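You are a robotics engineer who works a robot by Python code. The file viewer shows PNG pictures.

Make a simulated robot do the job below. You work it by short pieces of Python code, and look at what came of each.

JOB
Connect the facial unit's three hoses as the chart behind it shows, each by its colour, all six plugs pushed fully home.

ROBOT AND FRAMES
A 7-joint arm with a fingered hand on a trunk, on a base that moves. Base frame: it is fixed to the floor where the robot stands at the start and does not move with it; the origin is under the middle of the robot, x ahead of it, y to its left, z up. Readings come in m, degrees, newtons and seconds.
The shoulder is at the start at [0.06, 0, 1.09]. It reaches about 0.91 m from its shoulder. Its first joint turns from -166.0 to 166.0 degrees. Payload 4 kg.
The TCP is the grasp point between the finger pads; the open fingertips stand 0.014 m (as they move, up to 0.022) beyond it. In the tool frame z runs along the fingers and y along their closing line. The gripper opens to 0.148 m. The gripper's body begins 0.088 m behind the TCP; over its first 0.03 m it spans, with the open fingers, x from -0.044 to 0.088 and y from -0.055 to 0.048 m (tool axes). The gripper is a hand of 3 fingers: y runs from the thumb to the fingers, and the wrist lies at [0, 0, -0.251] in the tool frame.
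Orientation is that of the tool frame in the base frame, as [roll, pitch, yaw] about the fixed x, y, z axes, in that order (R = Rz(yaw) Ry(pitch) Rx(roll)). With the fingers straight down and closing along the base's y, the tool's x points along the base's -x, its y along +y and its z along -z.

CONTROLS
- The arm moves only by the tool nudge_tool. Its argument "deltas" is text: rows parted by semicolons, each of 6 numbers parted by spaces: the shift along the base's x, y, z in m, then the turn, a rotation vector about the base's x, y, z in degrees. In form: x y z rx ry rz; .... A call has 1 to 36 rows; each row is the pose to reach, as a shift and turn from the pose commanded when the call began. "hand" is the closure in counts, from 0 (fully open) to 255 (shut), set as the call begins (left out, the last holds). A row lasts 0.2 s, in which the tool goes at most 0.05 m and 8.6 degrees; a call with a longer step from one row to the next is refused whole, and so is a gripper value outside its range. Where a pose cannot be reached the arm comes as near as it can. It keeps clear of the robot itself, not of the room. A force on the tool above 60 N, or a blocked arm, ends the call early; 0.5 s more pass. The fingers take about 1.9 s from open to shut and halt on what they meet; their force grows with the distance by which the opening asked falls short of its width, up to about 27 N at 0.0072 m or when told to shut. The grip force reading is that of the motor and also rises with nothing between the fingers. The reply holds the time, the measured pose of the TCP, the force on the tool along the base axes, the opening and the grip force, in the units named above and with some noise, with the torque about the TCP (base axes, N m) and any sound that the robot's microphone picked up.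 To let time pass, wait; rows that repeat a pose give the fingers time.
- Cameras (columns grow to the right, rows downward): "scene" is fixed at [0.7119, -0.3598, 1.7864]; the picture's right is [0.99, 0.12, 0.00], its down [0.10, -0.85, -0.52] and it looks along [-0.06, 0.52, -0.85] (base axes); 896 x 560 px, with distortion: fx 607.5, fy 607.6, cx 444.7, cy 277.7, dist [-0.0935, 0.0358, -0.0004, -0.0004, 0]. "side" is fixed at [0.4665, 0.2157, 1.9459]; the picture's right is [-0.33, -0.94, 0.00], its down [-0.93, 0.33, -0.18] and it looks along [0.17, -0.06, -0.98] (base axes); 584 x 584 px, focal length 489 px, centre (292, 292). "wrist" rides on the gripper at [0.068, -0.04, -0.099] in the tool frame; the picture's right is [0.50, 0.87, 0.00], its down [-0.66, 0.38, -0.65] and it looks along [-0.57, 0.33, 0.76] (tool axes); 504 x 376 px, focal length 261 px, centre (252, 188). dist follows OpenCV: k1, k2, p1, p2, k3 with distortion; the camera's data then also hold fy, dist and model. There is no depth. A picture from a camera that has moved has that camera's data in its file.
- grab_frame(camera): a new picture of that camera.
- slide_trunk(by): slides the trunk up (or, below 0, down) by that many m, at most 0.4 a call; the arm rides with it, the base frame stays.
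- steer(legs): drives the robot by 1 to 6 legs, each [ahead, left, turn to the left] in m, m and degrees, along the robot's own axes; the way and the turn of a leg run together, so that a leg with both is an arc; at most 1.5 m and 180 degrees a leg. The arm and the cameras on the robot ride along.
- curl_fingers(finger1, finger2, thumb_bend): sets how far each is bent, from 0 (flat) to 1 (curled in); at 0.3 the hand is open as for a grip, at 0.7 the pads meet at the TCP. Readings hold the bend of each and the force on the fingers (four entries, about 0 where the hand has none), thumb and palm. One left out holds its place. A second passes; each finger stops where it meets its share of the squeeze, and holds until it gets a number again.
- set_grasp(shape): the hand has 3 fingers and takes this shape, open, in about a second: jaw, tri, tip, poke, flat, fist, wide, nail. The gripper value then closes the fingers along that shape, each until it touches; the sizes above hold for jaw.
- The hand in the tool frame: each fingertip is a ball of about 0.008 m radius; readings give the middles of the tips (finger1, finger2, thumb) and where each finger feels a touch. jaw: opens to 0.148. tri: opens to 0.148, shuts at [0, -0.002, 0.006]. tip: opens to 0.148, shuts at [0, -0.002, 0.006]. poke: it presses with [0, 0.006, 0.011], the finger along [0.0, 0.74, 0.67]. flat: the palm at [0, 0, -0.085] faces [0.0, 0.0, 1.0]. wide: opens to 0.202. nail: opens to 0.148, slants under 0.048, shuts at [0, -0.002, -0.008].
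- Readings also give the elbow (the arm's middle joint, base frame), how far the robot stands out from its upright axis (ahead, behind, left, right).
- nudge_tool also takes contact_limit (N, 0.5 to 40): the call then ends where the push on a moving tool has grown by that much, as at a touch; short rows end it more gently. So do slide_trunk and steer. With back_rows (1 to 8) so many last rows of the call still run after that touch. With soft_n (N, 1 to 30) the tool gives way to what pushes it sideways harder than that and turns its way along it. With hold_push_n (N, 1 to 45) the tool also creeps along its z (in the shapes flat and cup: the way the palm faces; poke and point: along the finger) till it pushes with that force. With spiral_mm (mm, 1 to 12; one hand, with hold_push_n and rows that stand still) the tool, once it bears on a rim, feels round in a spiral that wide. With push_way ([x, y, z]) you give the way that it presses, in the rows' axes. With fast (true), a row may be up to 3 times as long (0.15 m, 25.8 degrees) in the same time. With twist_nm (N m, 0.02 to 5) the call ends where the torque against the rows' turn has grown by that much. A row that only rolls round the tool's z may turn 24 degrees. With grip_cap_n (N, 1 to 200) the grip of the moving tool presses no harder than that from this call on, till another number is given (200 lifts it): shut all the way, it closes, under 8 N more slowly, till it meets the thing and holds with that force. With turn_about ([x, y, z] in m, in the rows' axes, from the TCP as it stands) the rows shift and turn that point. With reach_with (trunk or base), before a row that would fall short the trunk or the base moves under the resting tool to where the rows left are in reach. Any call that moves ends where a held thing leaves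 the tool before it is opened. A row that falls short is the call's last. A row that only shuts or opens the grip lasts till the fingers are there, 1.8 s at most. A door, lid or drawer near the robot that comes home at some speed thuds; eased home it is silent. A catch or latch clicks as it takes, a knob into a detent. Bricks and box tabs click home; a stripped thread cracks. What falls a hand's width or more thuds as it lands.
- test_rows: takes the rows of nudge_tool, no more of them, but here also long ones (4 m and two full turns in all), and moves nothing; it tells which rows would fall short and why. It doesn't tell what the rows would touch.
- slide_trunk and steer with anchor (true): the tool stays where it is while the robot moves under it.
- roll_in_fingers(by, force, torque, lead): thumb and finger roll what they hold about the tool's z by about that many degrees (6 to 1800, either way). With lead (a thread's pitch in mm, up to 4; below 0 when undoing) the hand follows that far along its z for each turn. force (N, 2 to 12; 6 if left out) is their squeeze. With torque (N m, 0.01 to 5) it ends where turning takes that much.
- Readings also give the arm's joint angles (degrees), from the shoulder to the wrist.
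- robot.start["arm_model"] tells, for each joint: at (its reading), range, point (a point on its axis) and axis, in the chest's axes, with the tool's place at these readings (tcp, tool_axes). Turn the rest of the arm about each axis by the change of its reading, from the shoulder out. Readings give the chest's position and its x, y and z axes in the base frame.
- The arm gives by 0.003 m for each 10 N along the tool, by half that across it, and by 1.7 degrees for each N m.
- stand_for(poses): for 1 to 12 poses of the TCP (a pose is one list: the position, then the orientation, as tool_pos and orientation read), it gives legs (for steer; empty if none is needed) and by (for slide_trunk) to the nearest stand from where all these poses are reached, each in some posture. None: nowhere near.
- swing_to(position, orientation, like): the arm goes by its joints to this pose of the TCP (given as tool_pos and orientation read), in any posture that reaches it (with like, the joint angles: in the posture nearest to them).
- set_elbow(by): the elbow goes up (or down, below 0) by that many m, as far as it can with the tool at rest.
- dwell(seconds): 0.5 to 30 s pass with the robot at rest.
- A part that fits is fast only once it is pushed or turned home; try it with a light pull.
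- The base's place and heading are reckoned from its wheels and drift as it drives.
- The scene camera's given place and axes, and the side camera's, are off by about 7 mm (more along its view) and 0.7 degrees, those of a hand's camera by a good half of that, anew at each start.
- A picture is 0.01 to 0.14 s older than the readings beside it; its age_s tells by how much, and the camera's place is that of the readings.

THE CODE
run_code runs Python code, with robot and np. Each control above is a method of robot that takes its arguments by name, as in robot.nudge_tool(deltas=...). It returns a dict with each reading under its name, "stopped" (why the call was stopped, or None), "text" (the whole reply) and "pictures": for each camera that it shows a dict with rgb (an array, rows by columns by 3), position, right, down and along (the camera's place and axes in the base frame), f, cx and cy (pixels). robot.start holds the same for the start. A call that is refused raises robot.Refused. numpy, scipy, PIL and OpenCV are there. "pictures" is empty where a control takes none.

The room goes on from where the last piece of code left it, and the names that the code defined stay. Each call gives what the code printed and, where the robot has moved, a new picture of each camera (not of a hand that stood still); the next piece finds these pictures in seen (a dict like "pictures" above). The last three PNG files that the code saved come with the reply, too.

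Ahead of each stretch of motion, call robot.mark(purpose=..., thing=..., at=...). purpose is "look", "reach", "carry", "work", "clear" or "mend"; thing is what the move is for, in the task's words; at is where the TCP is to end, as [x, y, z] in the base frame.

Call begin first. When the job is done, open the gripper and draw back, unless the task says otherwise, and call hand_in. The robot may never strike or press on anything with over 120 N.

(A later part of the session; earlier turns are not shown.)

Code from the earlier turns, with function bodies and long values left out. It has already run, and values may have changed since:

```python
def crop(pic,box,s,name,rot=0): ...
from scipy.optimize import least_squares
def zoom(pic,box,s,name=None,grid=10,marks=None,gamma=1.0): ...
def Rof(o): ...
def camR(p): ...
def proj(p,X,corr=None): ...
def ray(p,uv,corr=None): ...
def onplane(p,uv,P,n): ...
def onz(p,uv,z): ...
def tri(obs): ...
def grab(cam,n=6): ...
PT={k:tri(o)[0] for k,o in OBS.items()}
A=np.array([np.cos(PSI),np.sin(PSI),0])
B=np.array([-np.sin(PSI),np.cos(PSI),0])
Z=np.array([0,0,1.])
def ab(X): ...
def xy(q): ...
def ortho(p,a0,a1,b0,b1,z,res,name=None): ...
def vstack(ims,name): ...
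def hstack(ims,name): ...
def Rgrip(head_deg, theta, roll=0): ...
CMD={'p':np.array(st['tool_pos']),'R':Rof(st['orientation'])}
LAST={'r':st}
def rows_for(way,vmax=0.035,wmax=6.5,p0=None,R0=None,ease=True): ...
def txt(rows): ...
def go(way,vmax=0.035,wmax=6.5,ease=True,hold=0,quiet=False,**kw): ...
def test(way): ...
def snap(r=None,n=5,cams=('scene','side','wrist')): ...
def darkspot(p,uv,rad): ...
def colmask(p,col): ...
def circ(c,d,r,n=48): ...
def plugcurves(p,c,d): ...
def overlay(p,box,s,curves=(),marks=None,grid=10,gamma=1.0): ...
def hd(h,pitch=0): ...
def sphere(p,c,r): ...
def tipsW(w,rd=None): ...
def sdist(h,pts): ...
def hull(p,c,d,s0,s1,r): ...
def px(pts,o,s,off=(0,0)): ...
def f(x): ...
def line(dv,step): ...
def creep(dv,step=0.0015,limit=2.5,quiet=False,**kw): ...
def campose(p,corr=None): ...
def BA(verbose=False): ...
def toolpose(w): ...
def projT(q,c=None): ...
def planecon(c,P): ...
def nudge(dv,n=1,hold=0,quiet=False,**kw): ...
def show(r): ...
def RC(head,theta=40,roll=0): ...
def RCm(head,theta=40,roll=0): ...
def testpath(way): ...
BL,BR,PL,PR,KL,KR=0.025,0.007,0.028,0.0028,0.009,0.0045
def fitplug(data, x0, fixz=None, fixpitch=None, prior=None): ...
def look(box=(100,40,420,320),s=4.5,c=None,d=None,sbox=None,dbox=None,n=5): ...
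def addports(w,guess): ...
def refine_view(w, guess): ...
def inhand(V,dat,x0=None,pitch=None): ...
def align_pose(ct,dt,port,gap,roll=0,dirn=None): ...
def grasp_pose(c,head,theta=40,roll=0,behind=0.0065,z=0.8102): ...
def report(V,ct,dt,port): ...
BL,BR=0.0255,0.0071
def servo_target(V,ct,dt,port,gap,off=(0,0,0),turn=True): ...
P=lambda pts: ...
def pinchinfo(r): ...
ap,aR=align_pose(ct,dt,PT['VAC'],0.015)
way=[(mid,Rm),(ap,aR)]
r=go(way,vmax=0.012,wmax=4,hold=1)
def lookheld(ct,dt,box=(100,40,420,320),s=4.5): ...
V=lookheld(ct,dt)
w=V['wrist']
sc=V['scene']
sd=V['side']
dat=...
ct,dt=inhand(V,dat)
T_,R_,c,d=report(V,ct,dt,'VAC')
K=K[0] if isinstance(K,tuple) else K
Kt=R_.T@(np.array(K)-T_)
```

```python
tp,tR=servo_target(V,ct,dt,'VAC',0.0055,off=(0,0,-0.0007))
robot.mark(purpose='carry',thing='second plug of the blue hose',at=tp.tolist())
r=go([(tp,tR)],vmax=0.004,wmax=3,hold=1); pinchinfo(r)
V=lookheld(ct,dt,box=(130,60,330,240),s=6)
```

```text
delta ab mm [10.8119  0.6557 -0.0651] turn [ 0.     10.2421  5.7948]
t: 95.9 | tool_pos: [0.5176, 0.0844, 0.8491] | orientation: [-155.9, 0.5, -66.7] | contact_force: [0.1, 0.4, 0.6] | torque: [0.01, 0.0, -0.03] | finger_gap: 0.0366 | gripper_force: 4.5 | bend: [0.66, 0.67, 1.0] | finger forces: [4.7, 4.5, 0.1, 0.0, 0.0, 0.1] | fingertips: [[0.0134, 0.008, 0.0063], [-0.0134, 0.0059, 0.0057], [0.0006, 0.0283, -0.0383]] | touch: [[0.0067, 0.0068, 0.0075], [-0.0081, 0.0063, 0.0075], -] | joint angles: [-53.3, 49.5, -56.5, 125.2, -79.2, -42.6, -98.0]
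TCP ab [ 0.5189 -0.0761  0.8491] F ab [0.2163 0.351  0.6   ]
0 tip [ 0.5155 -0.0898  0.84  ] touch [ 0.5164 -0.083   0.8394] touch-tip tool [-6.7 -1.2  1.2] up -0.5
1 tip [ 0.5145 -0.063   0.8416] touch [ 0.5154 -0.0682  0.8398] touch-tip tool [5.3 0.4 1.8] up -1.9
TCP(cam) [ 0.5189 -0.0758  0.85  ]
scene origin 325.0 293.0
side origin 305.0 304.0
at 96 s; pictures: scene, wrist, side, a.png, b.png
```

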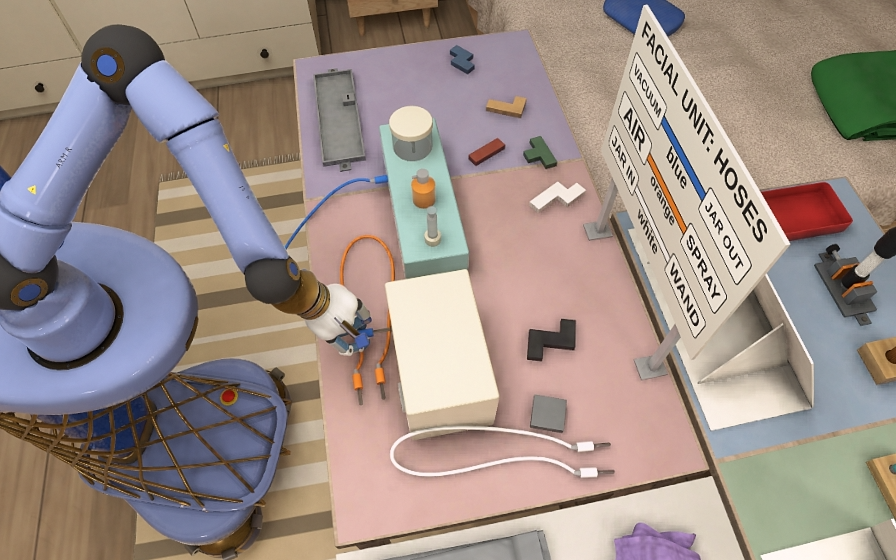

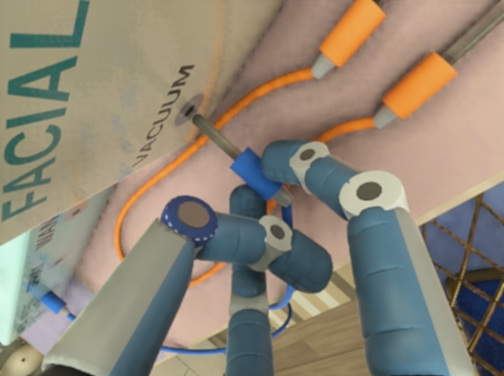

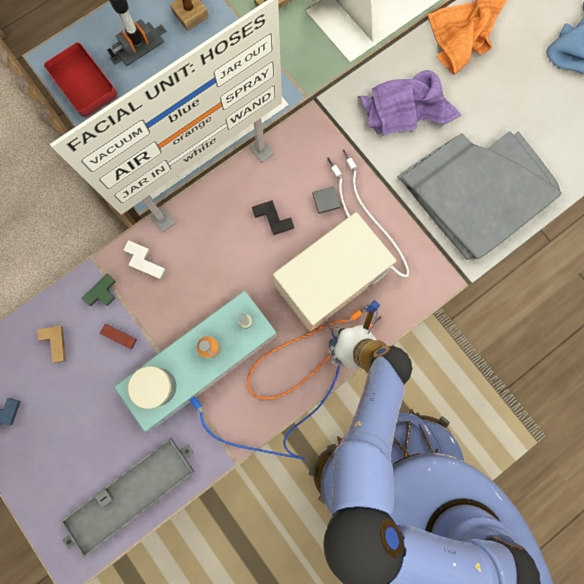

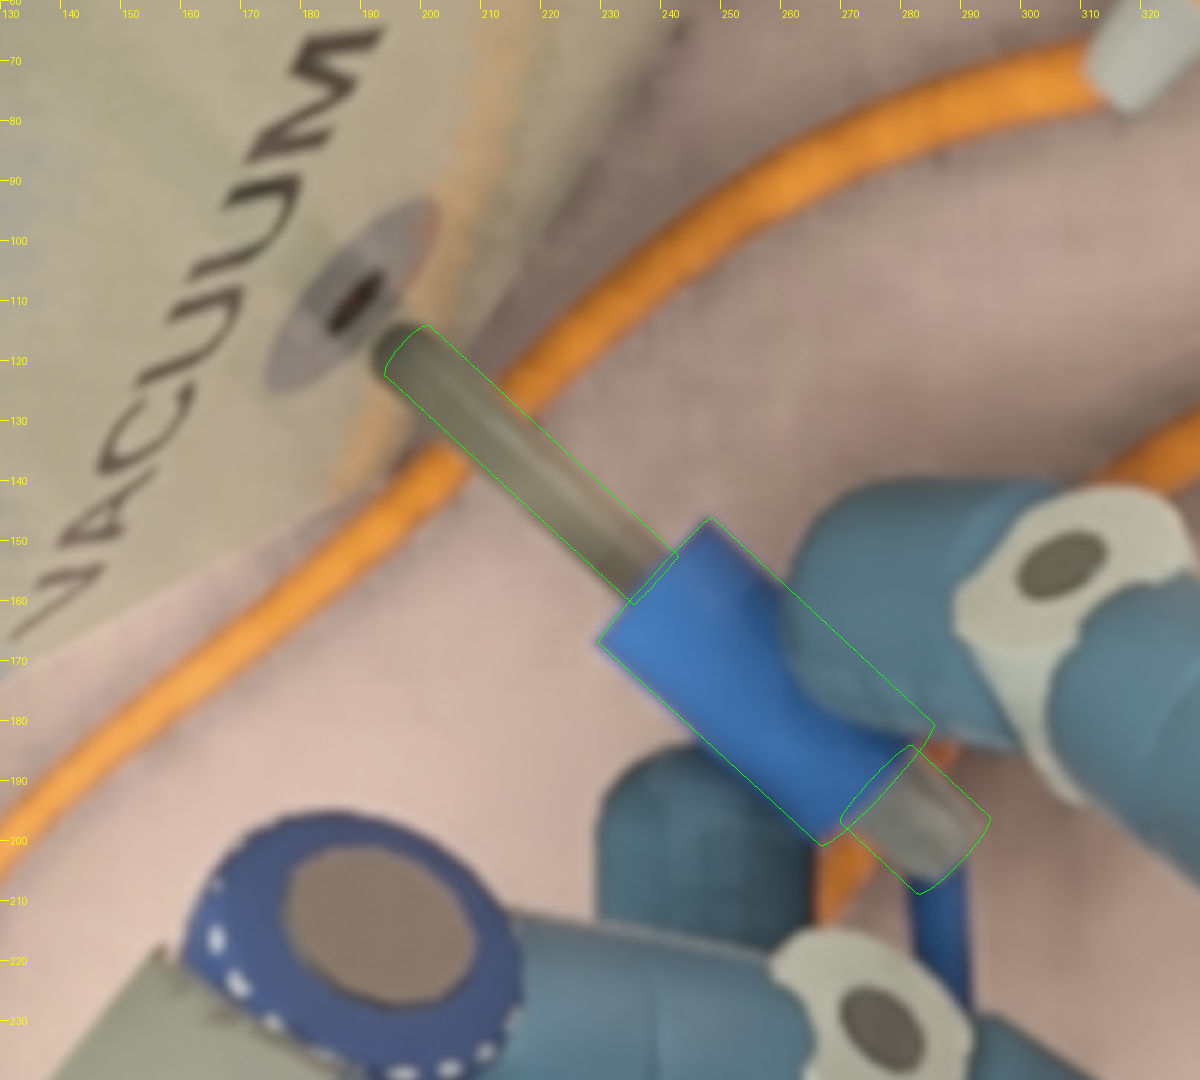

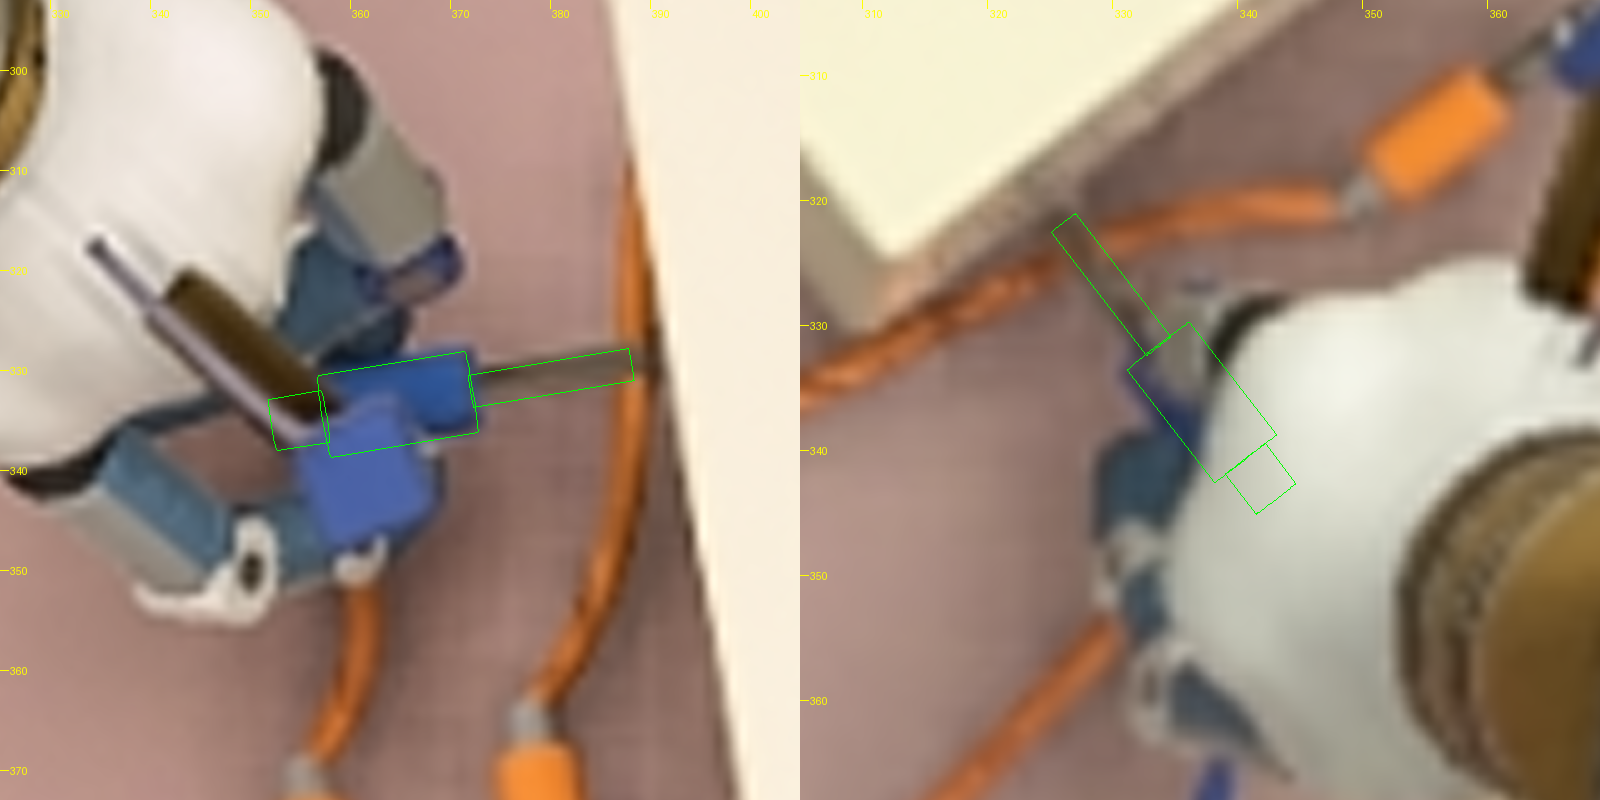

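```python
w=V['wrist']; sc=V['scene']; sd=V['side']
addports(w,[('VAC',4)]); BA()
Q=lambda pts:np.array(px(pts,(130,60),6))
dat=[(w,'b',Q([(602,642),(700,738),(810,836),(640,597),(700,525),(770,572)])),
     (w,'p',Q([(385,378),(490,472),(618,592),(428,328),(540,432),(662,553)])),(w,'t',Q([(393,346)])),(w,'e',Q([(958,856)]))]
S2=grab('side',16); u,v=np.round(proj(S2,PT['VAC']-A*0.02))
ct,dt=inhand(V,dat,x0=np.r_[ab(toolpose(w)[0]+toolpose(w)[1]@ct),0,0]); T_,R_,c,d=report(V,ct,dt,'VAC')
i1=overlay(w,(130,60,330,240),4,plugcurves(w,c,d),marks=[proj(w,PT['VAC'])])
i2=overlay(S2,(u-16,v-16,u+16,v+16),22,[],marks=[proj(S2,PT['VAC']),proj(S2,c+d*(BL/2+PL)),proj(S2,c+d*BL/2)],gamma=0.6)
hstack([i1,i2],'a.png'); print(u-16,v-16)
```

```text
VAC [1.411  1.4785]
scene [ 3.8956 -1.732   2.6004] [-0.188  -0.4325 -0.0441] sd [3.3853 2.7706 3.1278]
side [ 0.2878  3.4265 -0.609 ] [0.032  0.1908 0.0349] sd [3.881  3.3338 2.8271]
wrist [-0.0875 -2.405   0.8006] [ 0.1378  0.1936 -0.1106] sd [0.282  0.5495 0.6556]
VAC [ 0.5665 -0.0762  0.8404] [0.5 0.4 0.6] [-0.   0.   0.  -0.   0.   0.  -0.1 -0.1 -0.   0.  -0.  -0.  -0.1  0.  -0.  -0. ]
AIR [ 0.5669 -0.1511  0.8401] [0.6 0.6 0.6] [-0.1 -0.  -0.  -0.1 -0.1 -0.1  0.1  0.2 -0.  -0.   0.   0. ]
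WAND [0.6049 0.0684 0.8405] [0.5 0.4 0.7] [-0.   0.1  0.   0.   0.1  0. ]
SPRAY [0.6049 0.1636 0.8401] [0.5 0.6 0.7] [ 0.1 -0.  -0.   0.   0.  -0. ]
JOUT [0.6049 0.2635 0.8404] [0.6 0.6 0.7] [-0.   0.1  0.1 -0.  -0.1 -0.   0.   0. ]
JIN [0.605  0.3385 0.8404] [0.7 1.  0.7] [ 0.1 -0.   0.  -0.   0.   0.  -0.  -0. ]
plug [ 0.5196 -0.0768  0.8416 -1.5454  3.1309] sd [0.0001 0.0003 0.0005 0.5642 0.8673] res [-0.4  0.1 -0.1 -0.1  0.5  0.1 -0.5 -0.7 -0.3  0.1 -0.1 -1.2  0.9  0.4 -1.  -0.4 -1.3  0.4  1.2]
in tool: c [0.001  0.0034 0.0078] d [ 0.1275 -0.9276  0.3512] theta 20.73464587403908 yaw 7.325137106494575 pinch behind centre 0.0032146545073487936
tip - port (a,b,z) mm [-6.1745 -1.624   3.4662] dir [ 0.9981 -0.0269  0.0546]
314.0 310.0
at 96 s; pictures: a.png
```

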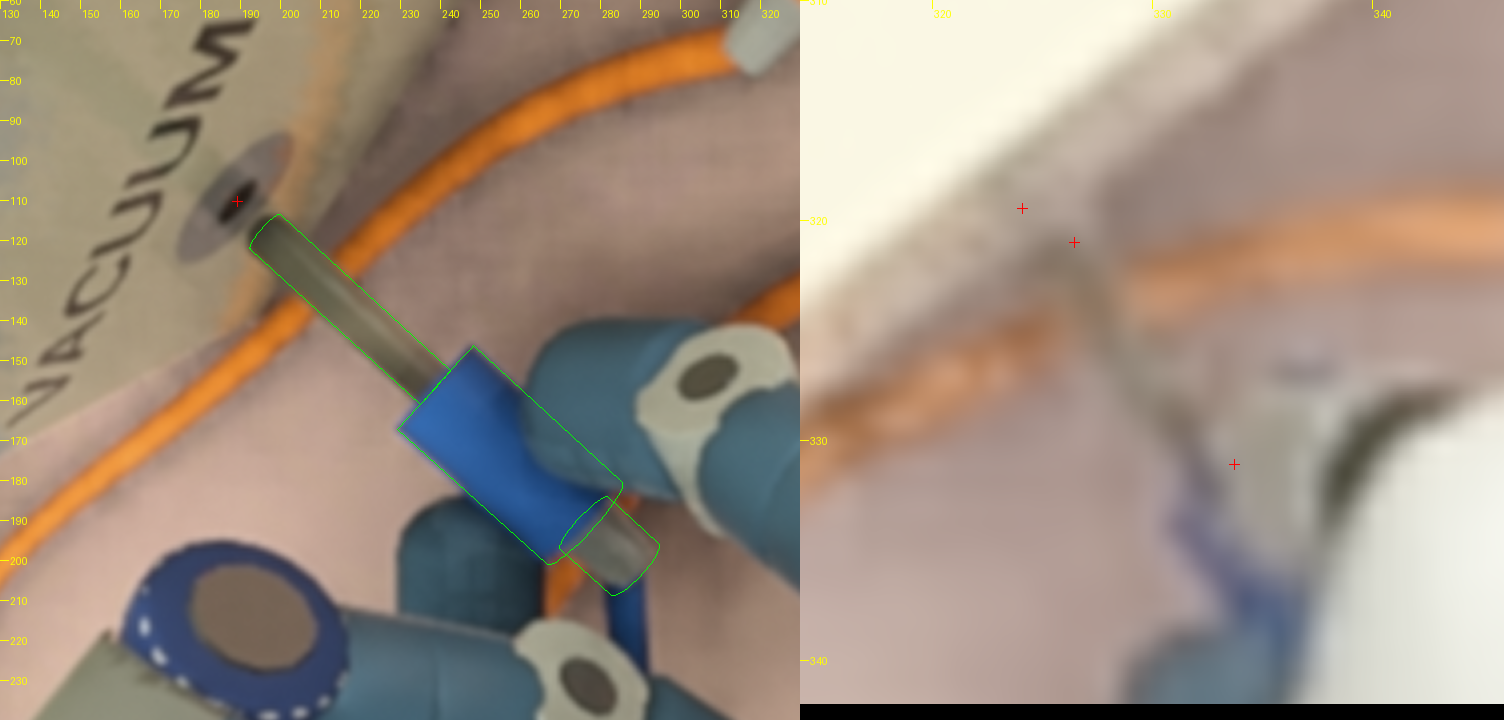

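```python
def axisdat(p,pts): return (p,'l',np.array(pts))
def fitplug(data,x0,fixz=None,fixpitch=None,prior=None):
    def f(x):
        c=xy(x[:3]); d=hd(x[3],x[4]); o=[]
        for p,k,pts in data:
            sg=0.5
            if k=='b': o.append(sdist(hull(p,c,d,-BL/2,BL/2,BR),pts)/sg)
            elif k=='p': o.append(sdist(hull(p,c,d,BL/2,BL/2+PL,PR),pts)/sg)
            elif k=='l':
                u0,u1=proj(p,c),proj(p,c+d*0.04); e=(u1-u0)/np.linalg.norm(u1-u0); o.append(((pts-u0)@np.array([-e[1],e[0]]))/0.25)
            else: o.append((proj(p,c+d*{'t':BL/2+PL,'c':0,'e':-BL/2-KL}[k])-pts[0])/sg)
        if fixz is not None: o.append([(x[2]-fixz)/0.0004])
        if fixpitch is not None: o.append([(x[4]-fixpitch)/0.5])
        if prior: o.append(prior(c,d))
        return np.concatenate(o)
    s=least_squares(f,x0,x_scale=[1e-3]*3+[1,1]); sd=np.sqrt(np.diag(np.linalg.pinv(s.jac.T@s.jac)))
    print('plug',s.x,'sd',sd,'res',np.round(s.fun*0.5,1)); return xy(s.x[:3]),s.x[3],s.x[4]
dat2=dat+[(S2,'l',np.array(px([(1088,303),(1118,345),(1155,400)],(314,310),22,(800,0))))]
ct,dt=inhand(V,dat2,x0=np.r_[ab(c),0,0]); T_,R_,c,d=report(V,ct,dt,'VAC')
```

```text
plug [ 0.5198 -0.076   0.8403 -0.2901  1.194 ] sd [0.0001 0.0003 0.0004 0.492  0.773 ] res [-0.7  0.3  0.1 -0.8  0.1  0.2 -0.4 -0.6 -0.2  0.2  0.1 -1.1  1.8  1.3 -1.3 -0.8 -0.6 -0.7 -1.1 -0.6 -0.2  1. ]
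in tool: c [0.0003 0.0037 0.0091] d [ 0.1063 -0.9173  0.3838] theta 22.705853778850297 yaw 6.103444893940004 pinch behind centre 0.003299588573380665
tip - port (a,b,z) mm [-5.9327  0.0554  0.7914] dir [ 0.9998 -0.0051  0.0208]
at 96 s; pictures: none, as the robot has not moved
```

```python
robot.mark(purpose='work',thing='blue plug into VACUUM',at=(CMD['p']+A*0.02).tolist())
rows=np.vstack([np.r_[A*0.0015-Z*0.0008,0,0,0]]+[np.r_[A*x-Z*0.0013,0,0,0] for x in np.arange(0.003,0.0191,0.002)])
p0=CMD['p'].copy()
r=robot.nudge_tool(deltas=txt(rows),contact_limit=4.0); LAST['r']=r; show(r)
if r['stopped']: CMD['p']=np.array(r['tool_pos']); CMD['R']=Rof(r['orientation'])
else: CMD['p']=p0+rows[-1,:3]
pinchinfo(r)
V=lookheld(ct,dt,box=(130,60,330,240),s=6)
```

```text
t: 98.5 | tool_pos: [0.5326, 0.0896, 0.8525] | orientation: [-156.0, 0.6, -66.6] | contact_force: [-1.2, -1.5, 0.2] | torque: [-0.03, -0.01, 0.0] | finger_gap: 0.0361 | gripper_force: 3.8 | bend: [0.66, 0.67, 1.0] | finger forces: [4.1, 3.8, 0.1, 0.1, 0.0, 0.1] | fingertips: [[0.0119, 0.008, 0.0062], [-0.0133, 0.0072, 0.0061], [0.0006, 0.0283, -0.0383]] | touch: [[0.0063, 0.0077, 0.0083], [-0.0072, 0.0082, 0.0066], -] | joint angles: [-52.6, 49.8, -56.1, 122.3, -81.8, -42.3, -94.6] | stopped in row 10: the force on the tool changed by as much as was asked; the commanded pose now lies on the row's line, as far along as the tool got
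TCP ab [ 0.5348 -0.0756  0.8525] F ab [-1.5974 -1.0669  0.2   ]
0 tip [ 0.5312 -0.0879  0.8435] touch [ 0.5317 -0.0822  0.8417] touch-tip tool [-5.6 -0.3  2.1] up -1.7
1 tip [ 0.5293 -0.0627  0.8441] touch [ 0.5292 -0.0689  0.8432] touch-tip tool [6.1 1.  0.5] up -0.9
TCP(cam) [ 0.5332 -0.0752  0.8537]
scene origin 333.0 291.0
side origin 301.0 299.0
at 98 s; pictures: scene, wrist, side, a.png, b.png
```

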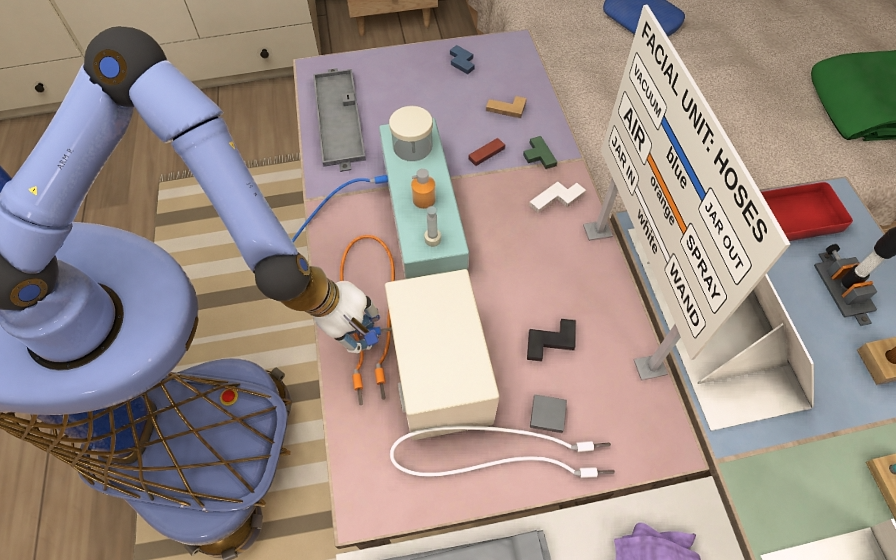

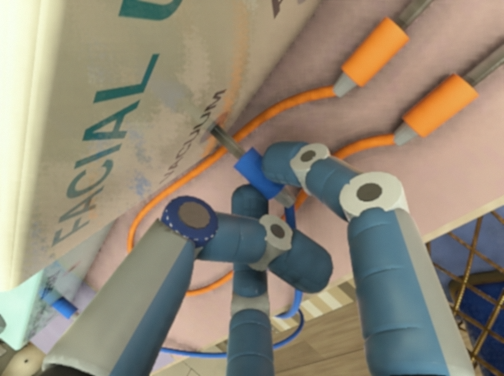

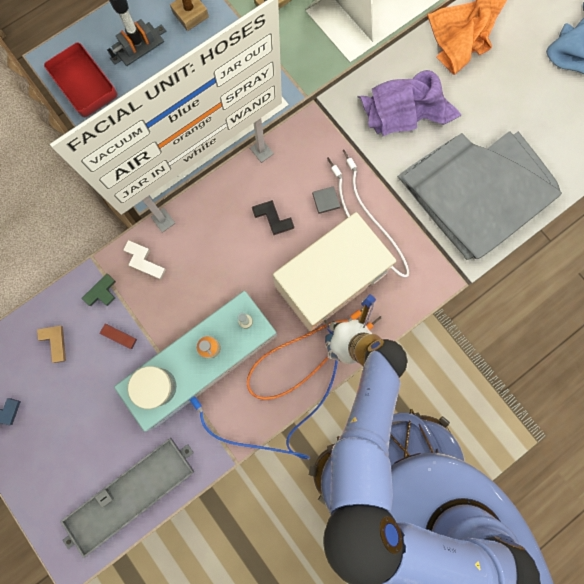

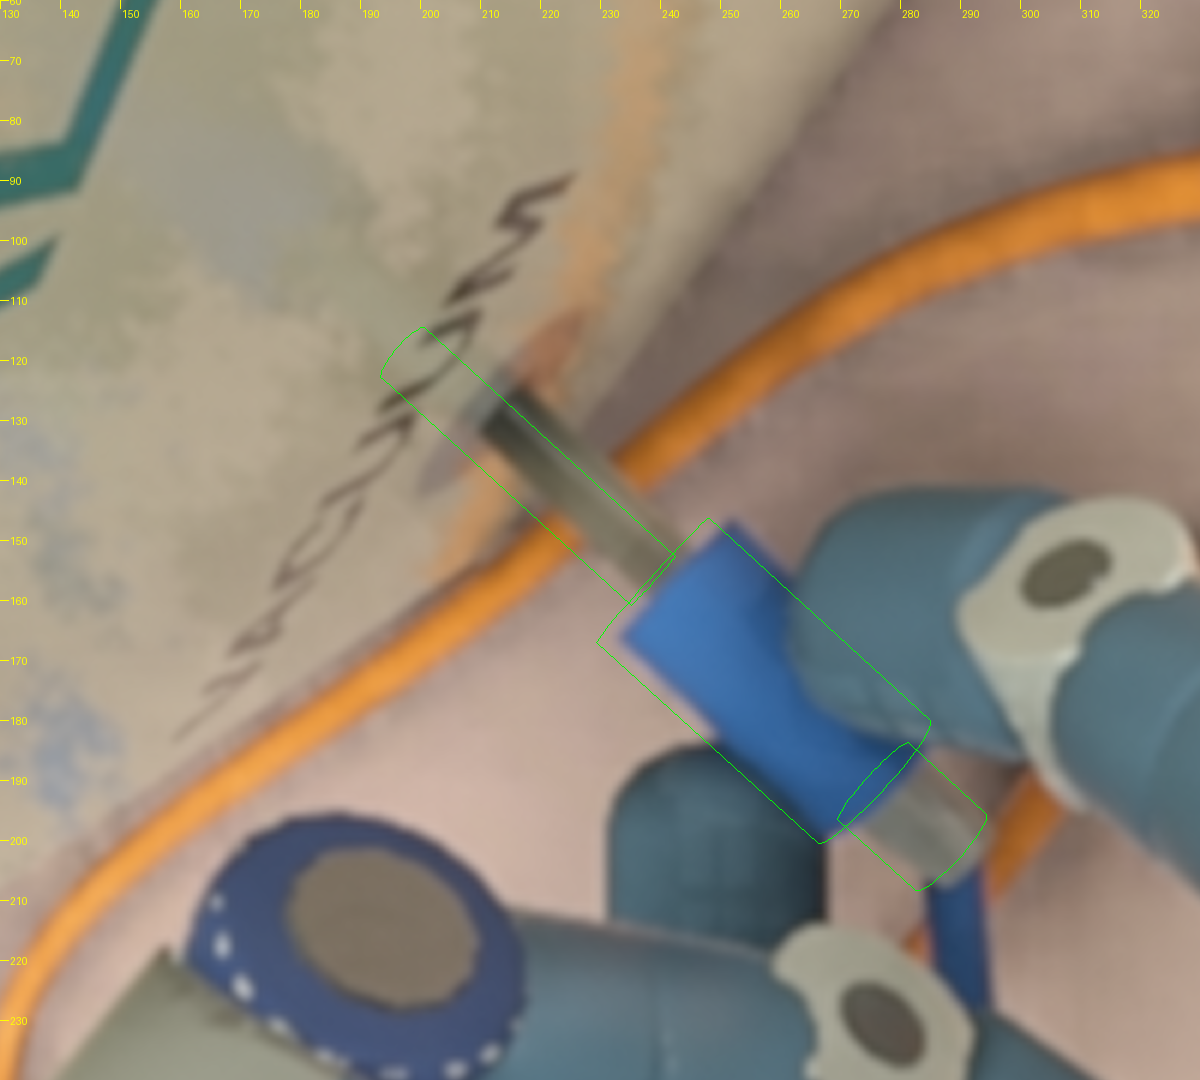

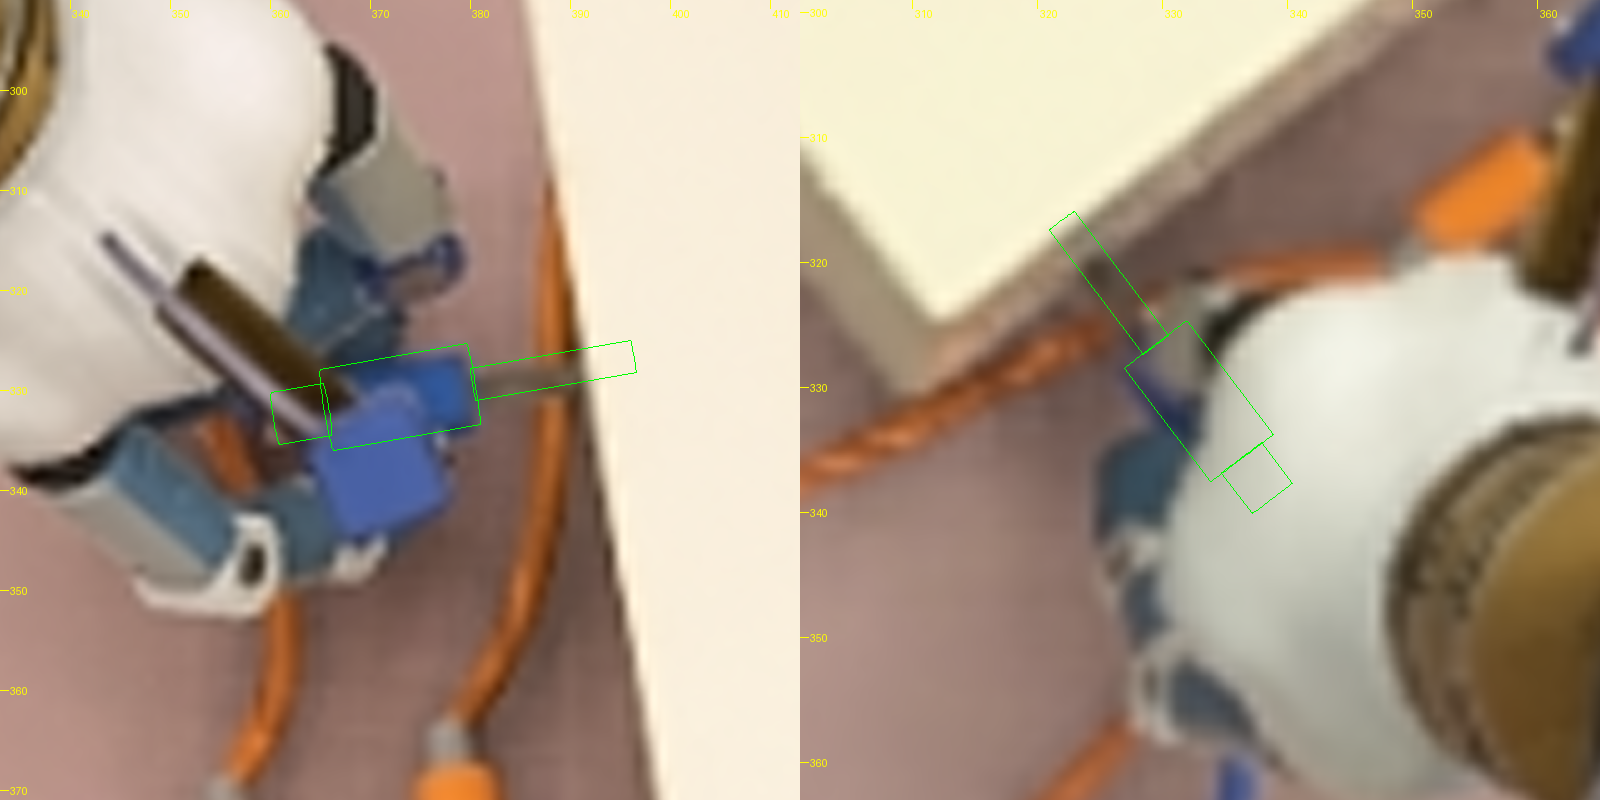

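```python
r=nudge(A*0.002-Z*0.002,1,hold=2); pinchinfo(r)
```

```text
t: 99.1 | tool_pos: [0.5332, 0.0893, 0.8521] | orientation: [-156.0, 0.6, -66.6] | contact_force: [-3.4, -0.5, 0.8] | mean force: [-3.73, -1.11, 0.31] | torque: [-0.02, 0.02, -0.02] | finger_gap: 0.0356 | gripper_force: 4.7 | bend: [0.66, 0.67, 1.0] | finger forces: [4.7, 4.6, 0.1, 0.0, 0.1, 0.0] | fingertips: [[0.0119, 0.008, 0.0062], [-0.0133, 0.0072, 0.0061], [0.0006, 0.0283, -0.0383]] | touch: [[0.0062, 0.008, 0.0081], [-0.0067, 0.0079, 0.0068], -] | joint angles: [-52.3, 50.2, -55.8, 121.9, -81.7, -42.3, -94.5]
TCP ab [ 0.5352 -0.0761  0.8521] F ab [-3.891   0.0698  0.31  ]
0 tip [ 0.5317 -0.0883  0.8431] touch [ 0.5319 -0.0826  0.8414] touch-tip tool [-5.7  0.   1.9] up -1.7
1 tip [ 0.5298 -0.0632  0.8437] touch [ 0.5301 -0.0698  0.8427] touch-tip tool [6.6 0.7 0.7] up -1.0
at 99 s; pictures: scene, wrist, side
```

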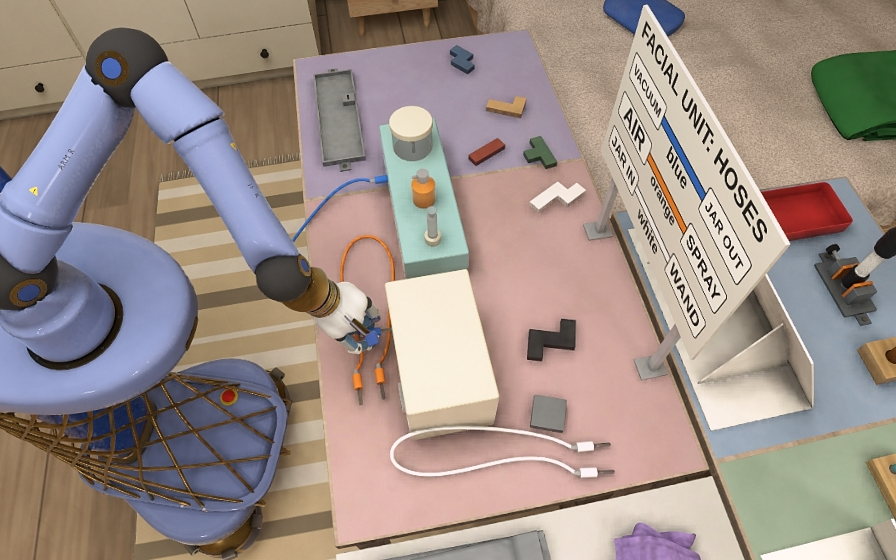

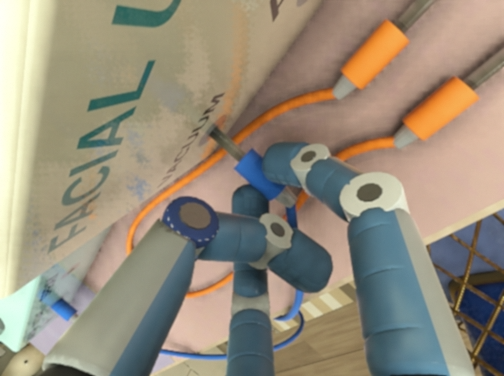

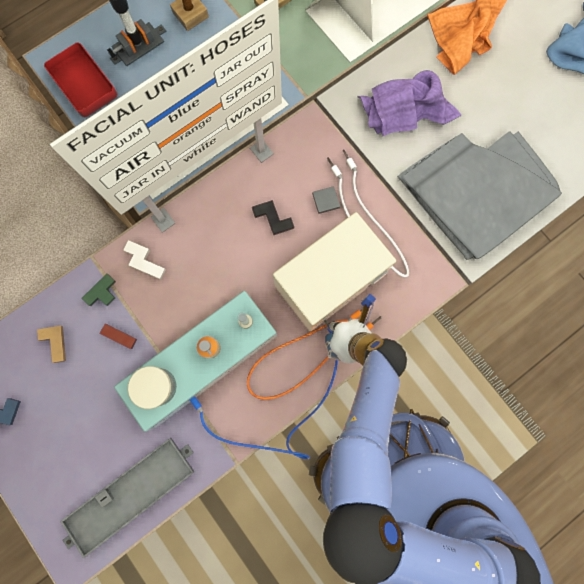

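```python
p0=CMD['p'].copy()
rows=np.array([np.r_[A*x-Z*z,0,0,0] for x,z in [(0.0005,0.0015),(0.0015,0.0027),(0.0035,0.0027),(0.0055,0.0027),(0.007,0.0027),(0.007,0.0027),(0.007,0.0027)]])
r=robot.nudge_tool(deltas=txt(rows)); LAST['r']=r; show(r)
if r['stopped']: CMD['p']=np.array(r['tool_pos']); CMD['R']=Rof(r['orientation'])
else: CMD['p']=p0+rows[-1,:3]
pinchinfo(r)
V=lookheld(ct,dt,box=(130,60,330,240),s=6)
```

```text
t: 101.0 | tool_pos: [0.5415, 0.0902, 0.8494] | orientation: [-155.9, 0.5, -66.7] | contact_force: [0.2, -1.5, 1.6] | mean force: [-2.18, -0.38, 1.35] | torque: [-0.02, -0.01, -0.02] | finger_gap: 0.0356 | gripper_force: 2.0 | bend: [0.67, 0.65, 1.0] | finger forces: [3.4, 2.1, 0.1, 0.0, 0.0, 0.1] | fingertips: [[0.0125, 0.0072, 0.0064], [-0.0146, 0.0081, 0.006], [0.0003, 0.0291, -0.0391]] | touch: [[0.0072, 0.0073, 0.0077], [-0.0084, 0.0093, 0.0075], -] | joint angles: [-51.7, 50.9, -55.3, 120.3, -82.0, -42.3, -93.4]
TCP ab [ 0.5434 -0.0778  0.8494] F ab [-2.1929  0.297   1.35  ]
0 tip [ 0.5407 -0.0905  0.8405] touch [ 0.5406 -0.0852  0.8393] touch-tip tool [-5.3  0.1  1.3] up -1.2
1 tip [ 0.537  -0.0636  0.8407] touch [ 0.5372 -0.0698  0.8388] touch-tip tool [6.2 1.2 1.5] up -1.9
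TCP(cam) [ 0.5432 -0.0776  0.8501]
scene origin 339.0 292.0
side origin 299.0 295.0
at 101 s; pictures: scene, wrist, side, a.png, b.png
```

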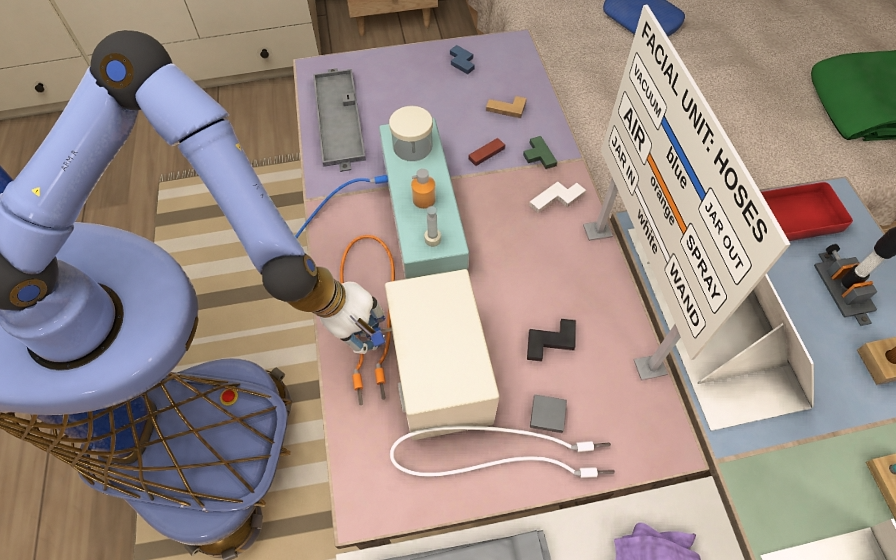

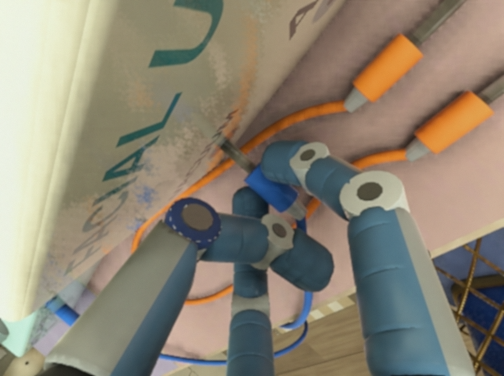

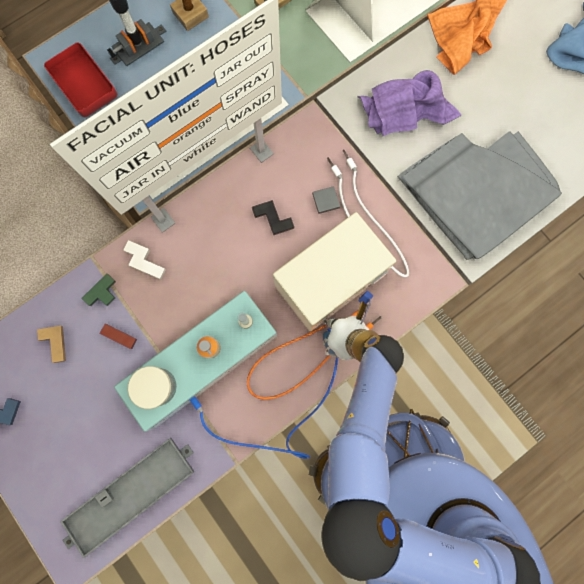

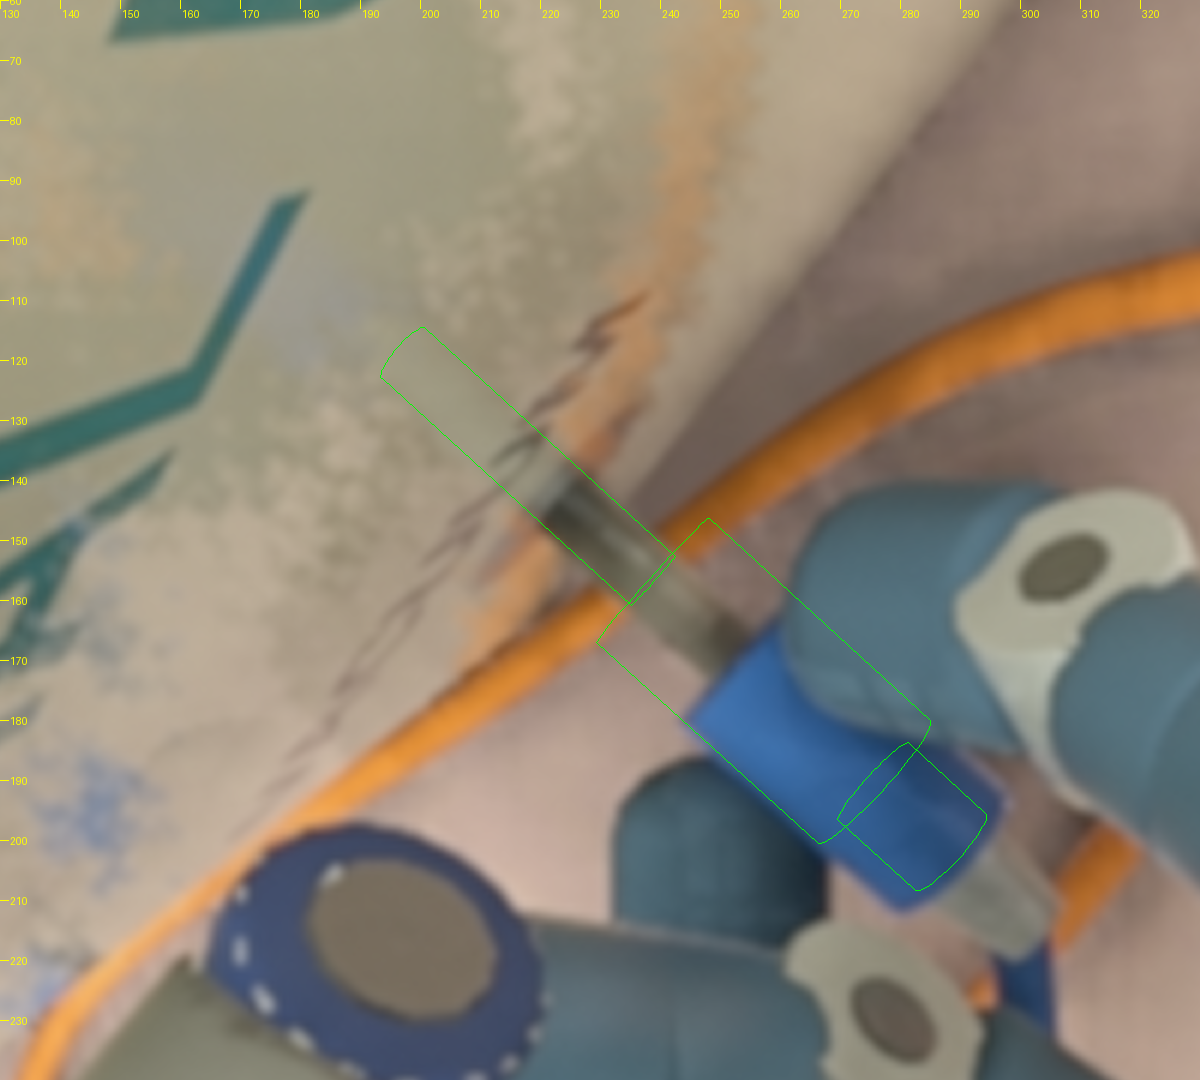

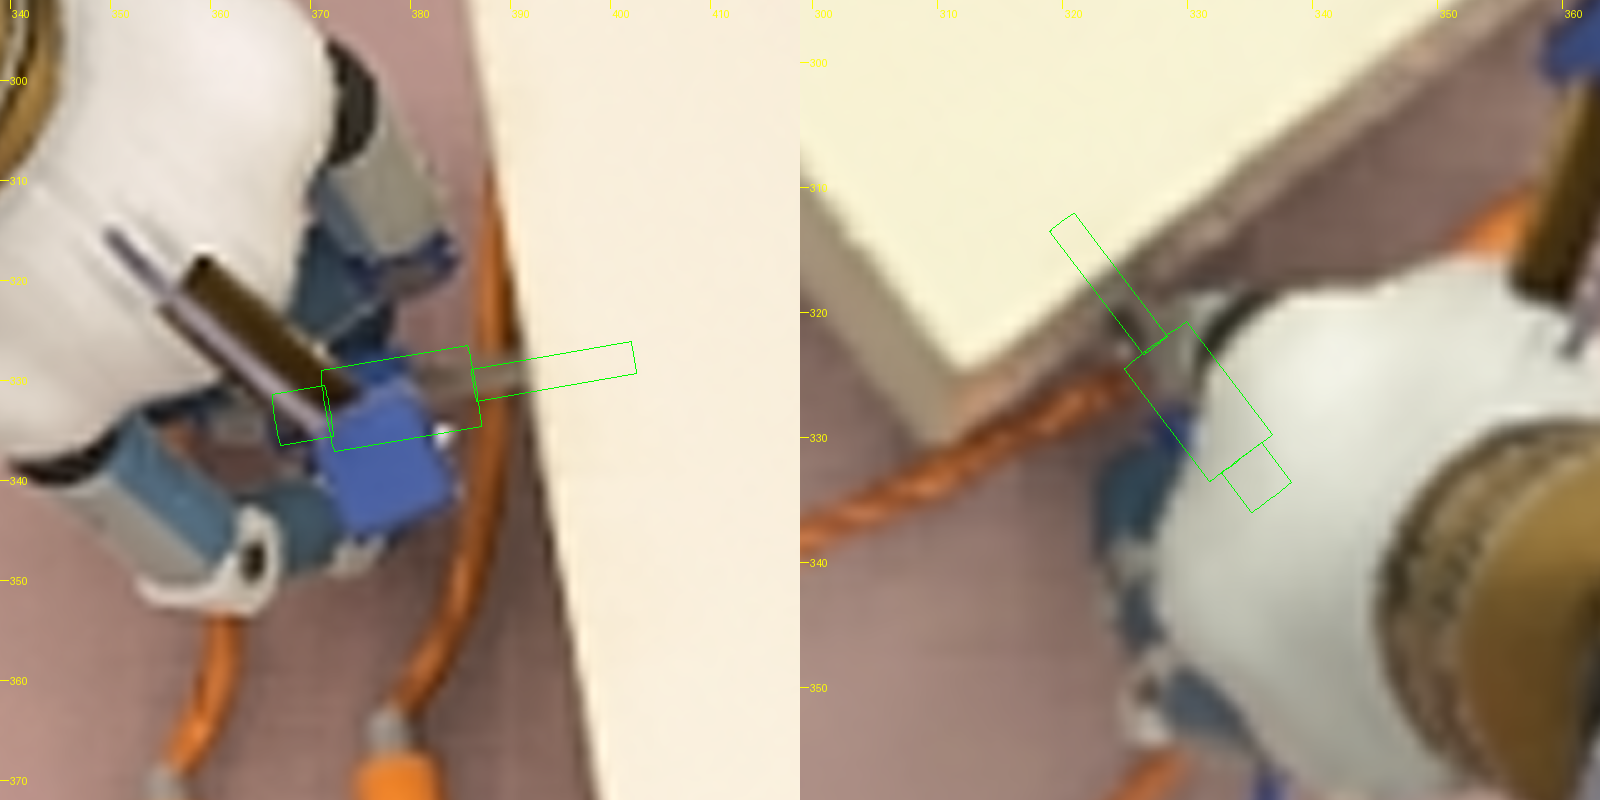

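```python
w=V['wrist']; T_,R_=toolpose(w); pt_=np.array(LAST['r']['touch'][:2],float).mean(0); pw=T_+R_@pt_; print(ab(pw), ab(CMD['p']-T_))
tgt=pw+A*0.0003+B*0.001; 
way=[]
for f in (0.33,0.67,1.0):
    R=RC(5.8-3.8*f,24+20*f); way.append((pw+(tgt-pw)*f-R@pt_+(CMD['p']-T_),R))
print(testpath(way))
robot.mark(purpose='work',thing='blue plug into VACUUM',at=way[-1][0].tolist())
r=go(way,vmax=0.01,wmax=3.5,hold=2); pinchinfo(r)
V=look(box=(130,60,330,240),s=6)
```

```text
[ 0.5387 -0.0773  0.8398] [ 0.0006  0.0019 -0.0023]
every row is in reach
t: 103.6 | tool_pos: [0.5361, 0.0921, 0.8498] | orientation: [-136.0, 0.0, -70.5] | contact_force: [0.8, -0.7, 2.2] | mean force: [0.69, -0.61, 1.52] | torque: [0.0, 0.0, -0.02] | finger_gap: 0.0355 | gripper_force: 5.6 | bend: [0.66, 0.67, 1.0] | finger forces: [6.0, 4.6, 0.0, 0.0, 0.0, 0.1] | fingertips: [[0.0129, 0.0066, 0.006], [-0.0128, 0.0066, 0.0067], [0.0006, 0.0291, -0.0373]] | touch: [[0.0087, 0.0079, 0.0075], [-0.0072, 0.0082, 0.0068], -] | joint angles: [-55.1, 56.5, -54.4, 134.7, -37.6, -56.0, -125.1]
TCP ab [ 0.5389 -0.0743  0.8498] F ab [ 0.4733 -0.7901  1.52  ]
0 tip [ 0.5387 -0.0872  0.8409] touch [ 0.5387 -0.083   0.8389] touch-tip tool [-4.2  1.3  1.5] up -2.0
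1 tip [ 0.5383 -0.0615  0.8404] touch [ 0.5374 -0.0672  0.8392] touch-tip tool [5.6 1.6 0.1] up -1.2
TCP(cam) [ 0.5389 -0.0743  0.8504]
tips [[0.5388, -0.0872, 0.8415], [0.5384, -0.0615, 0.841], [0.4921, -0.0764, 0.8569]]
at 104 s; pictures: scene, wrist, side, a.png, b.png
```

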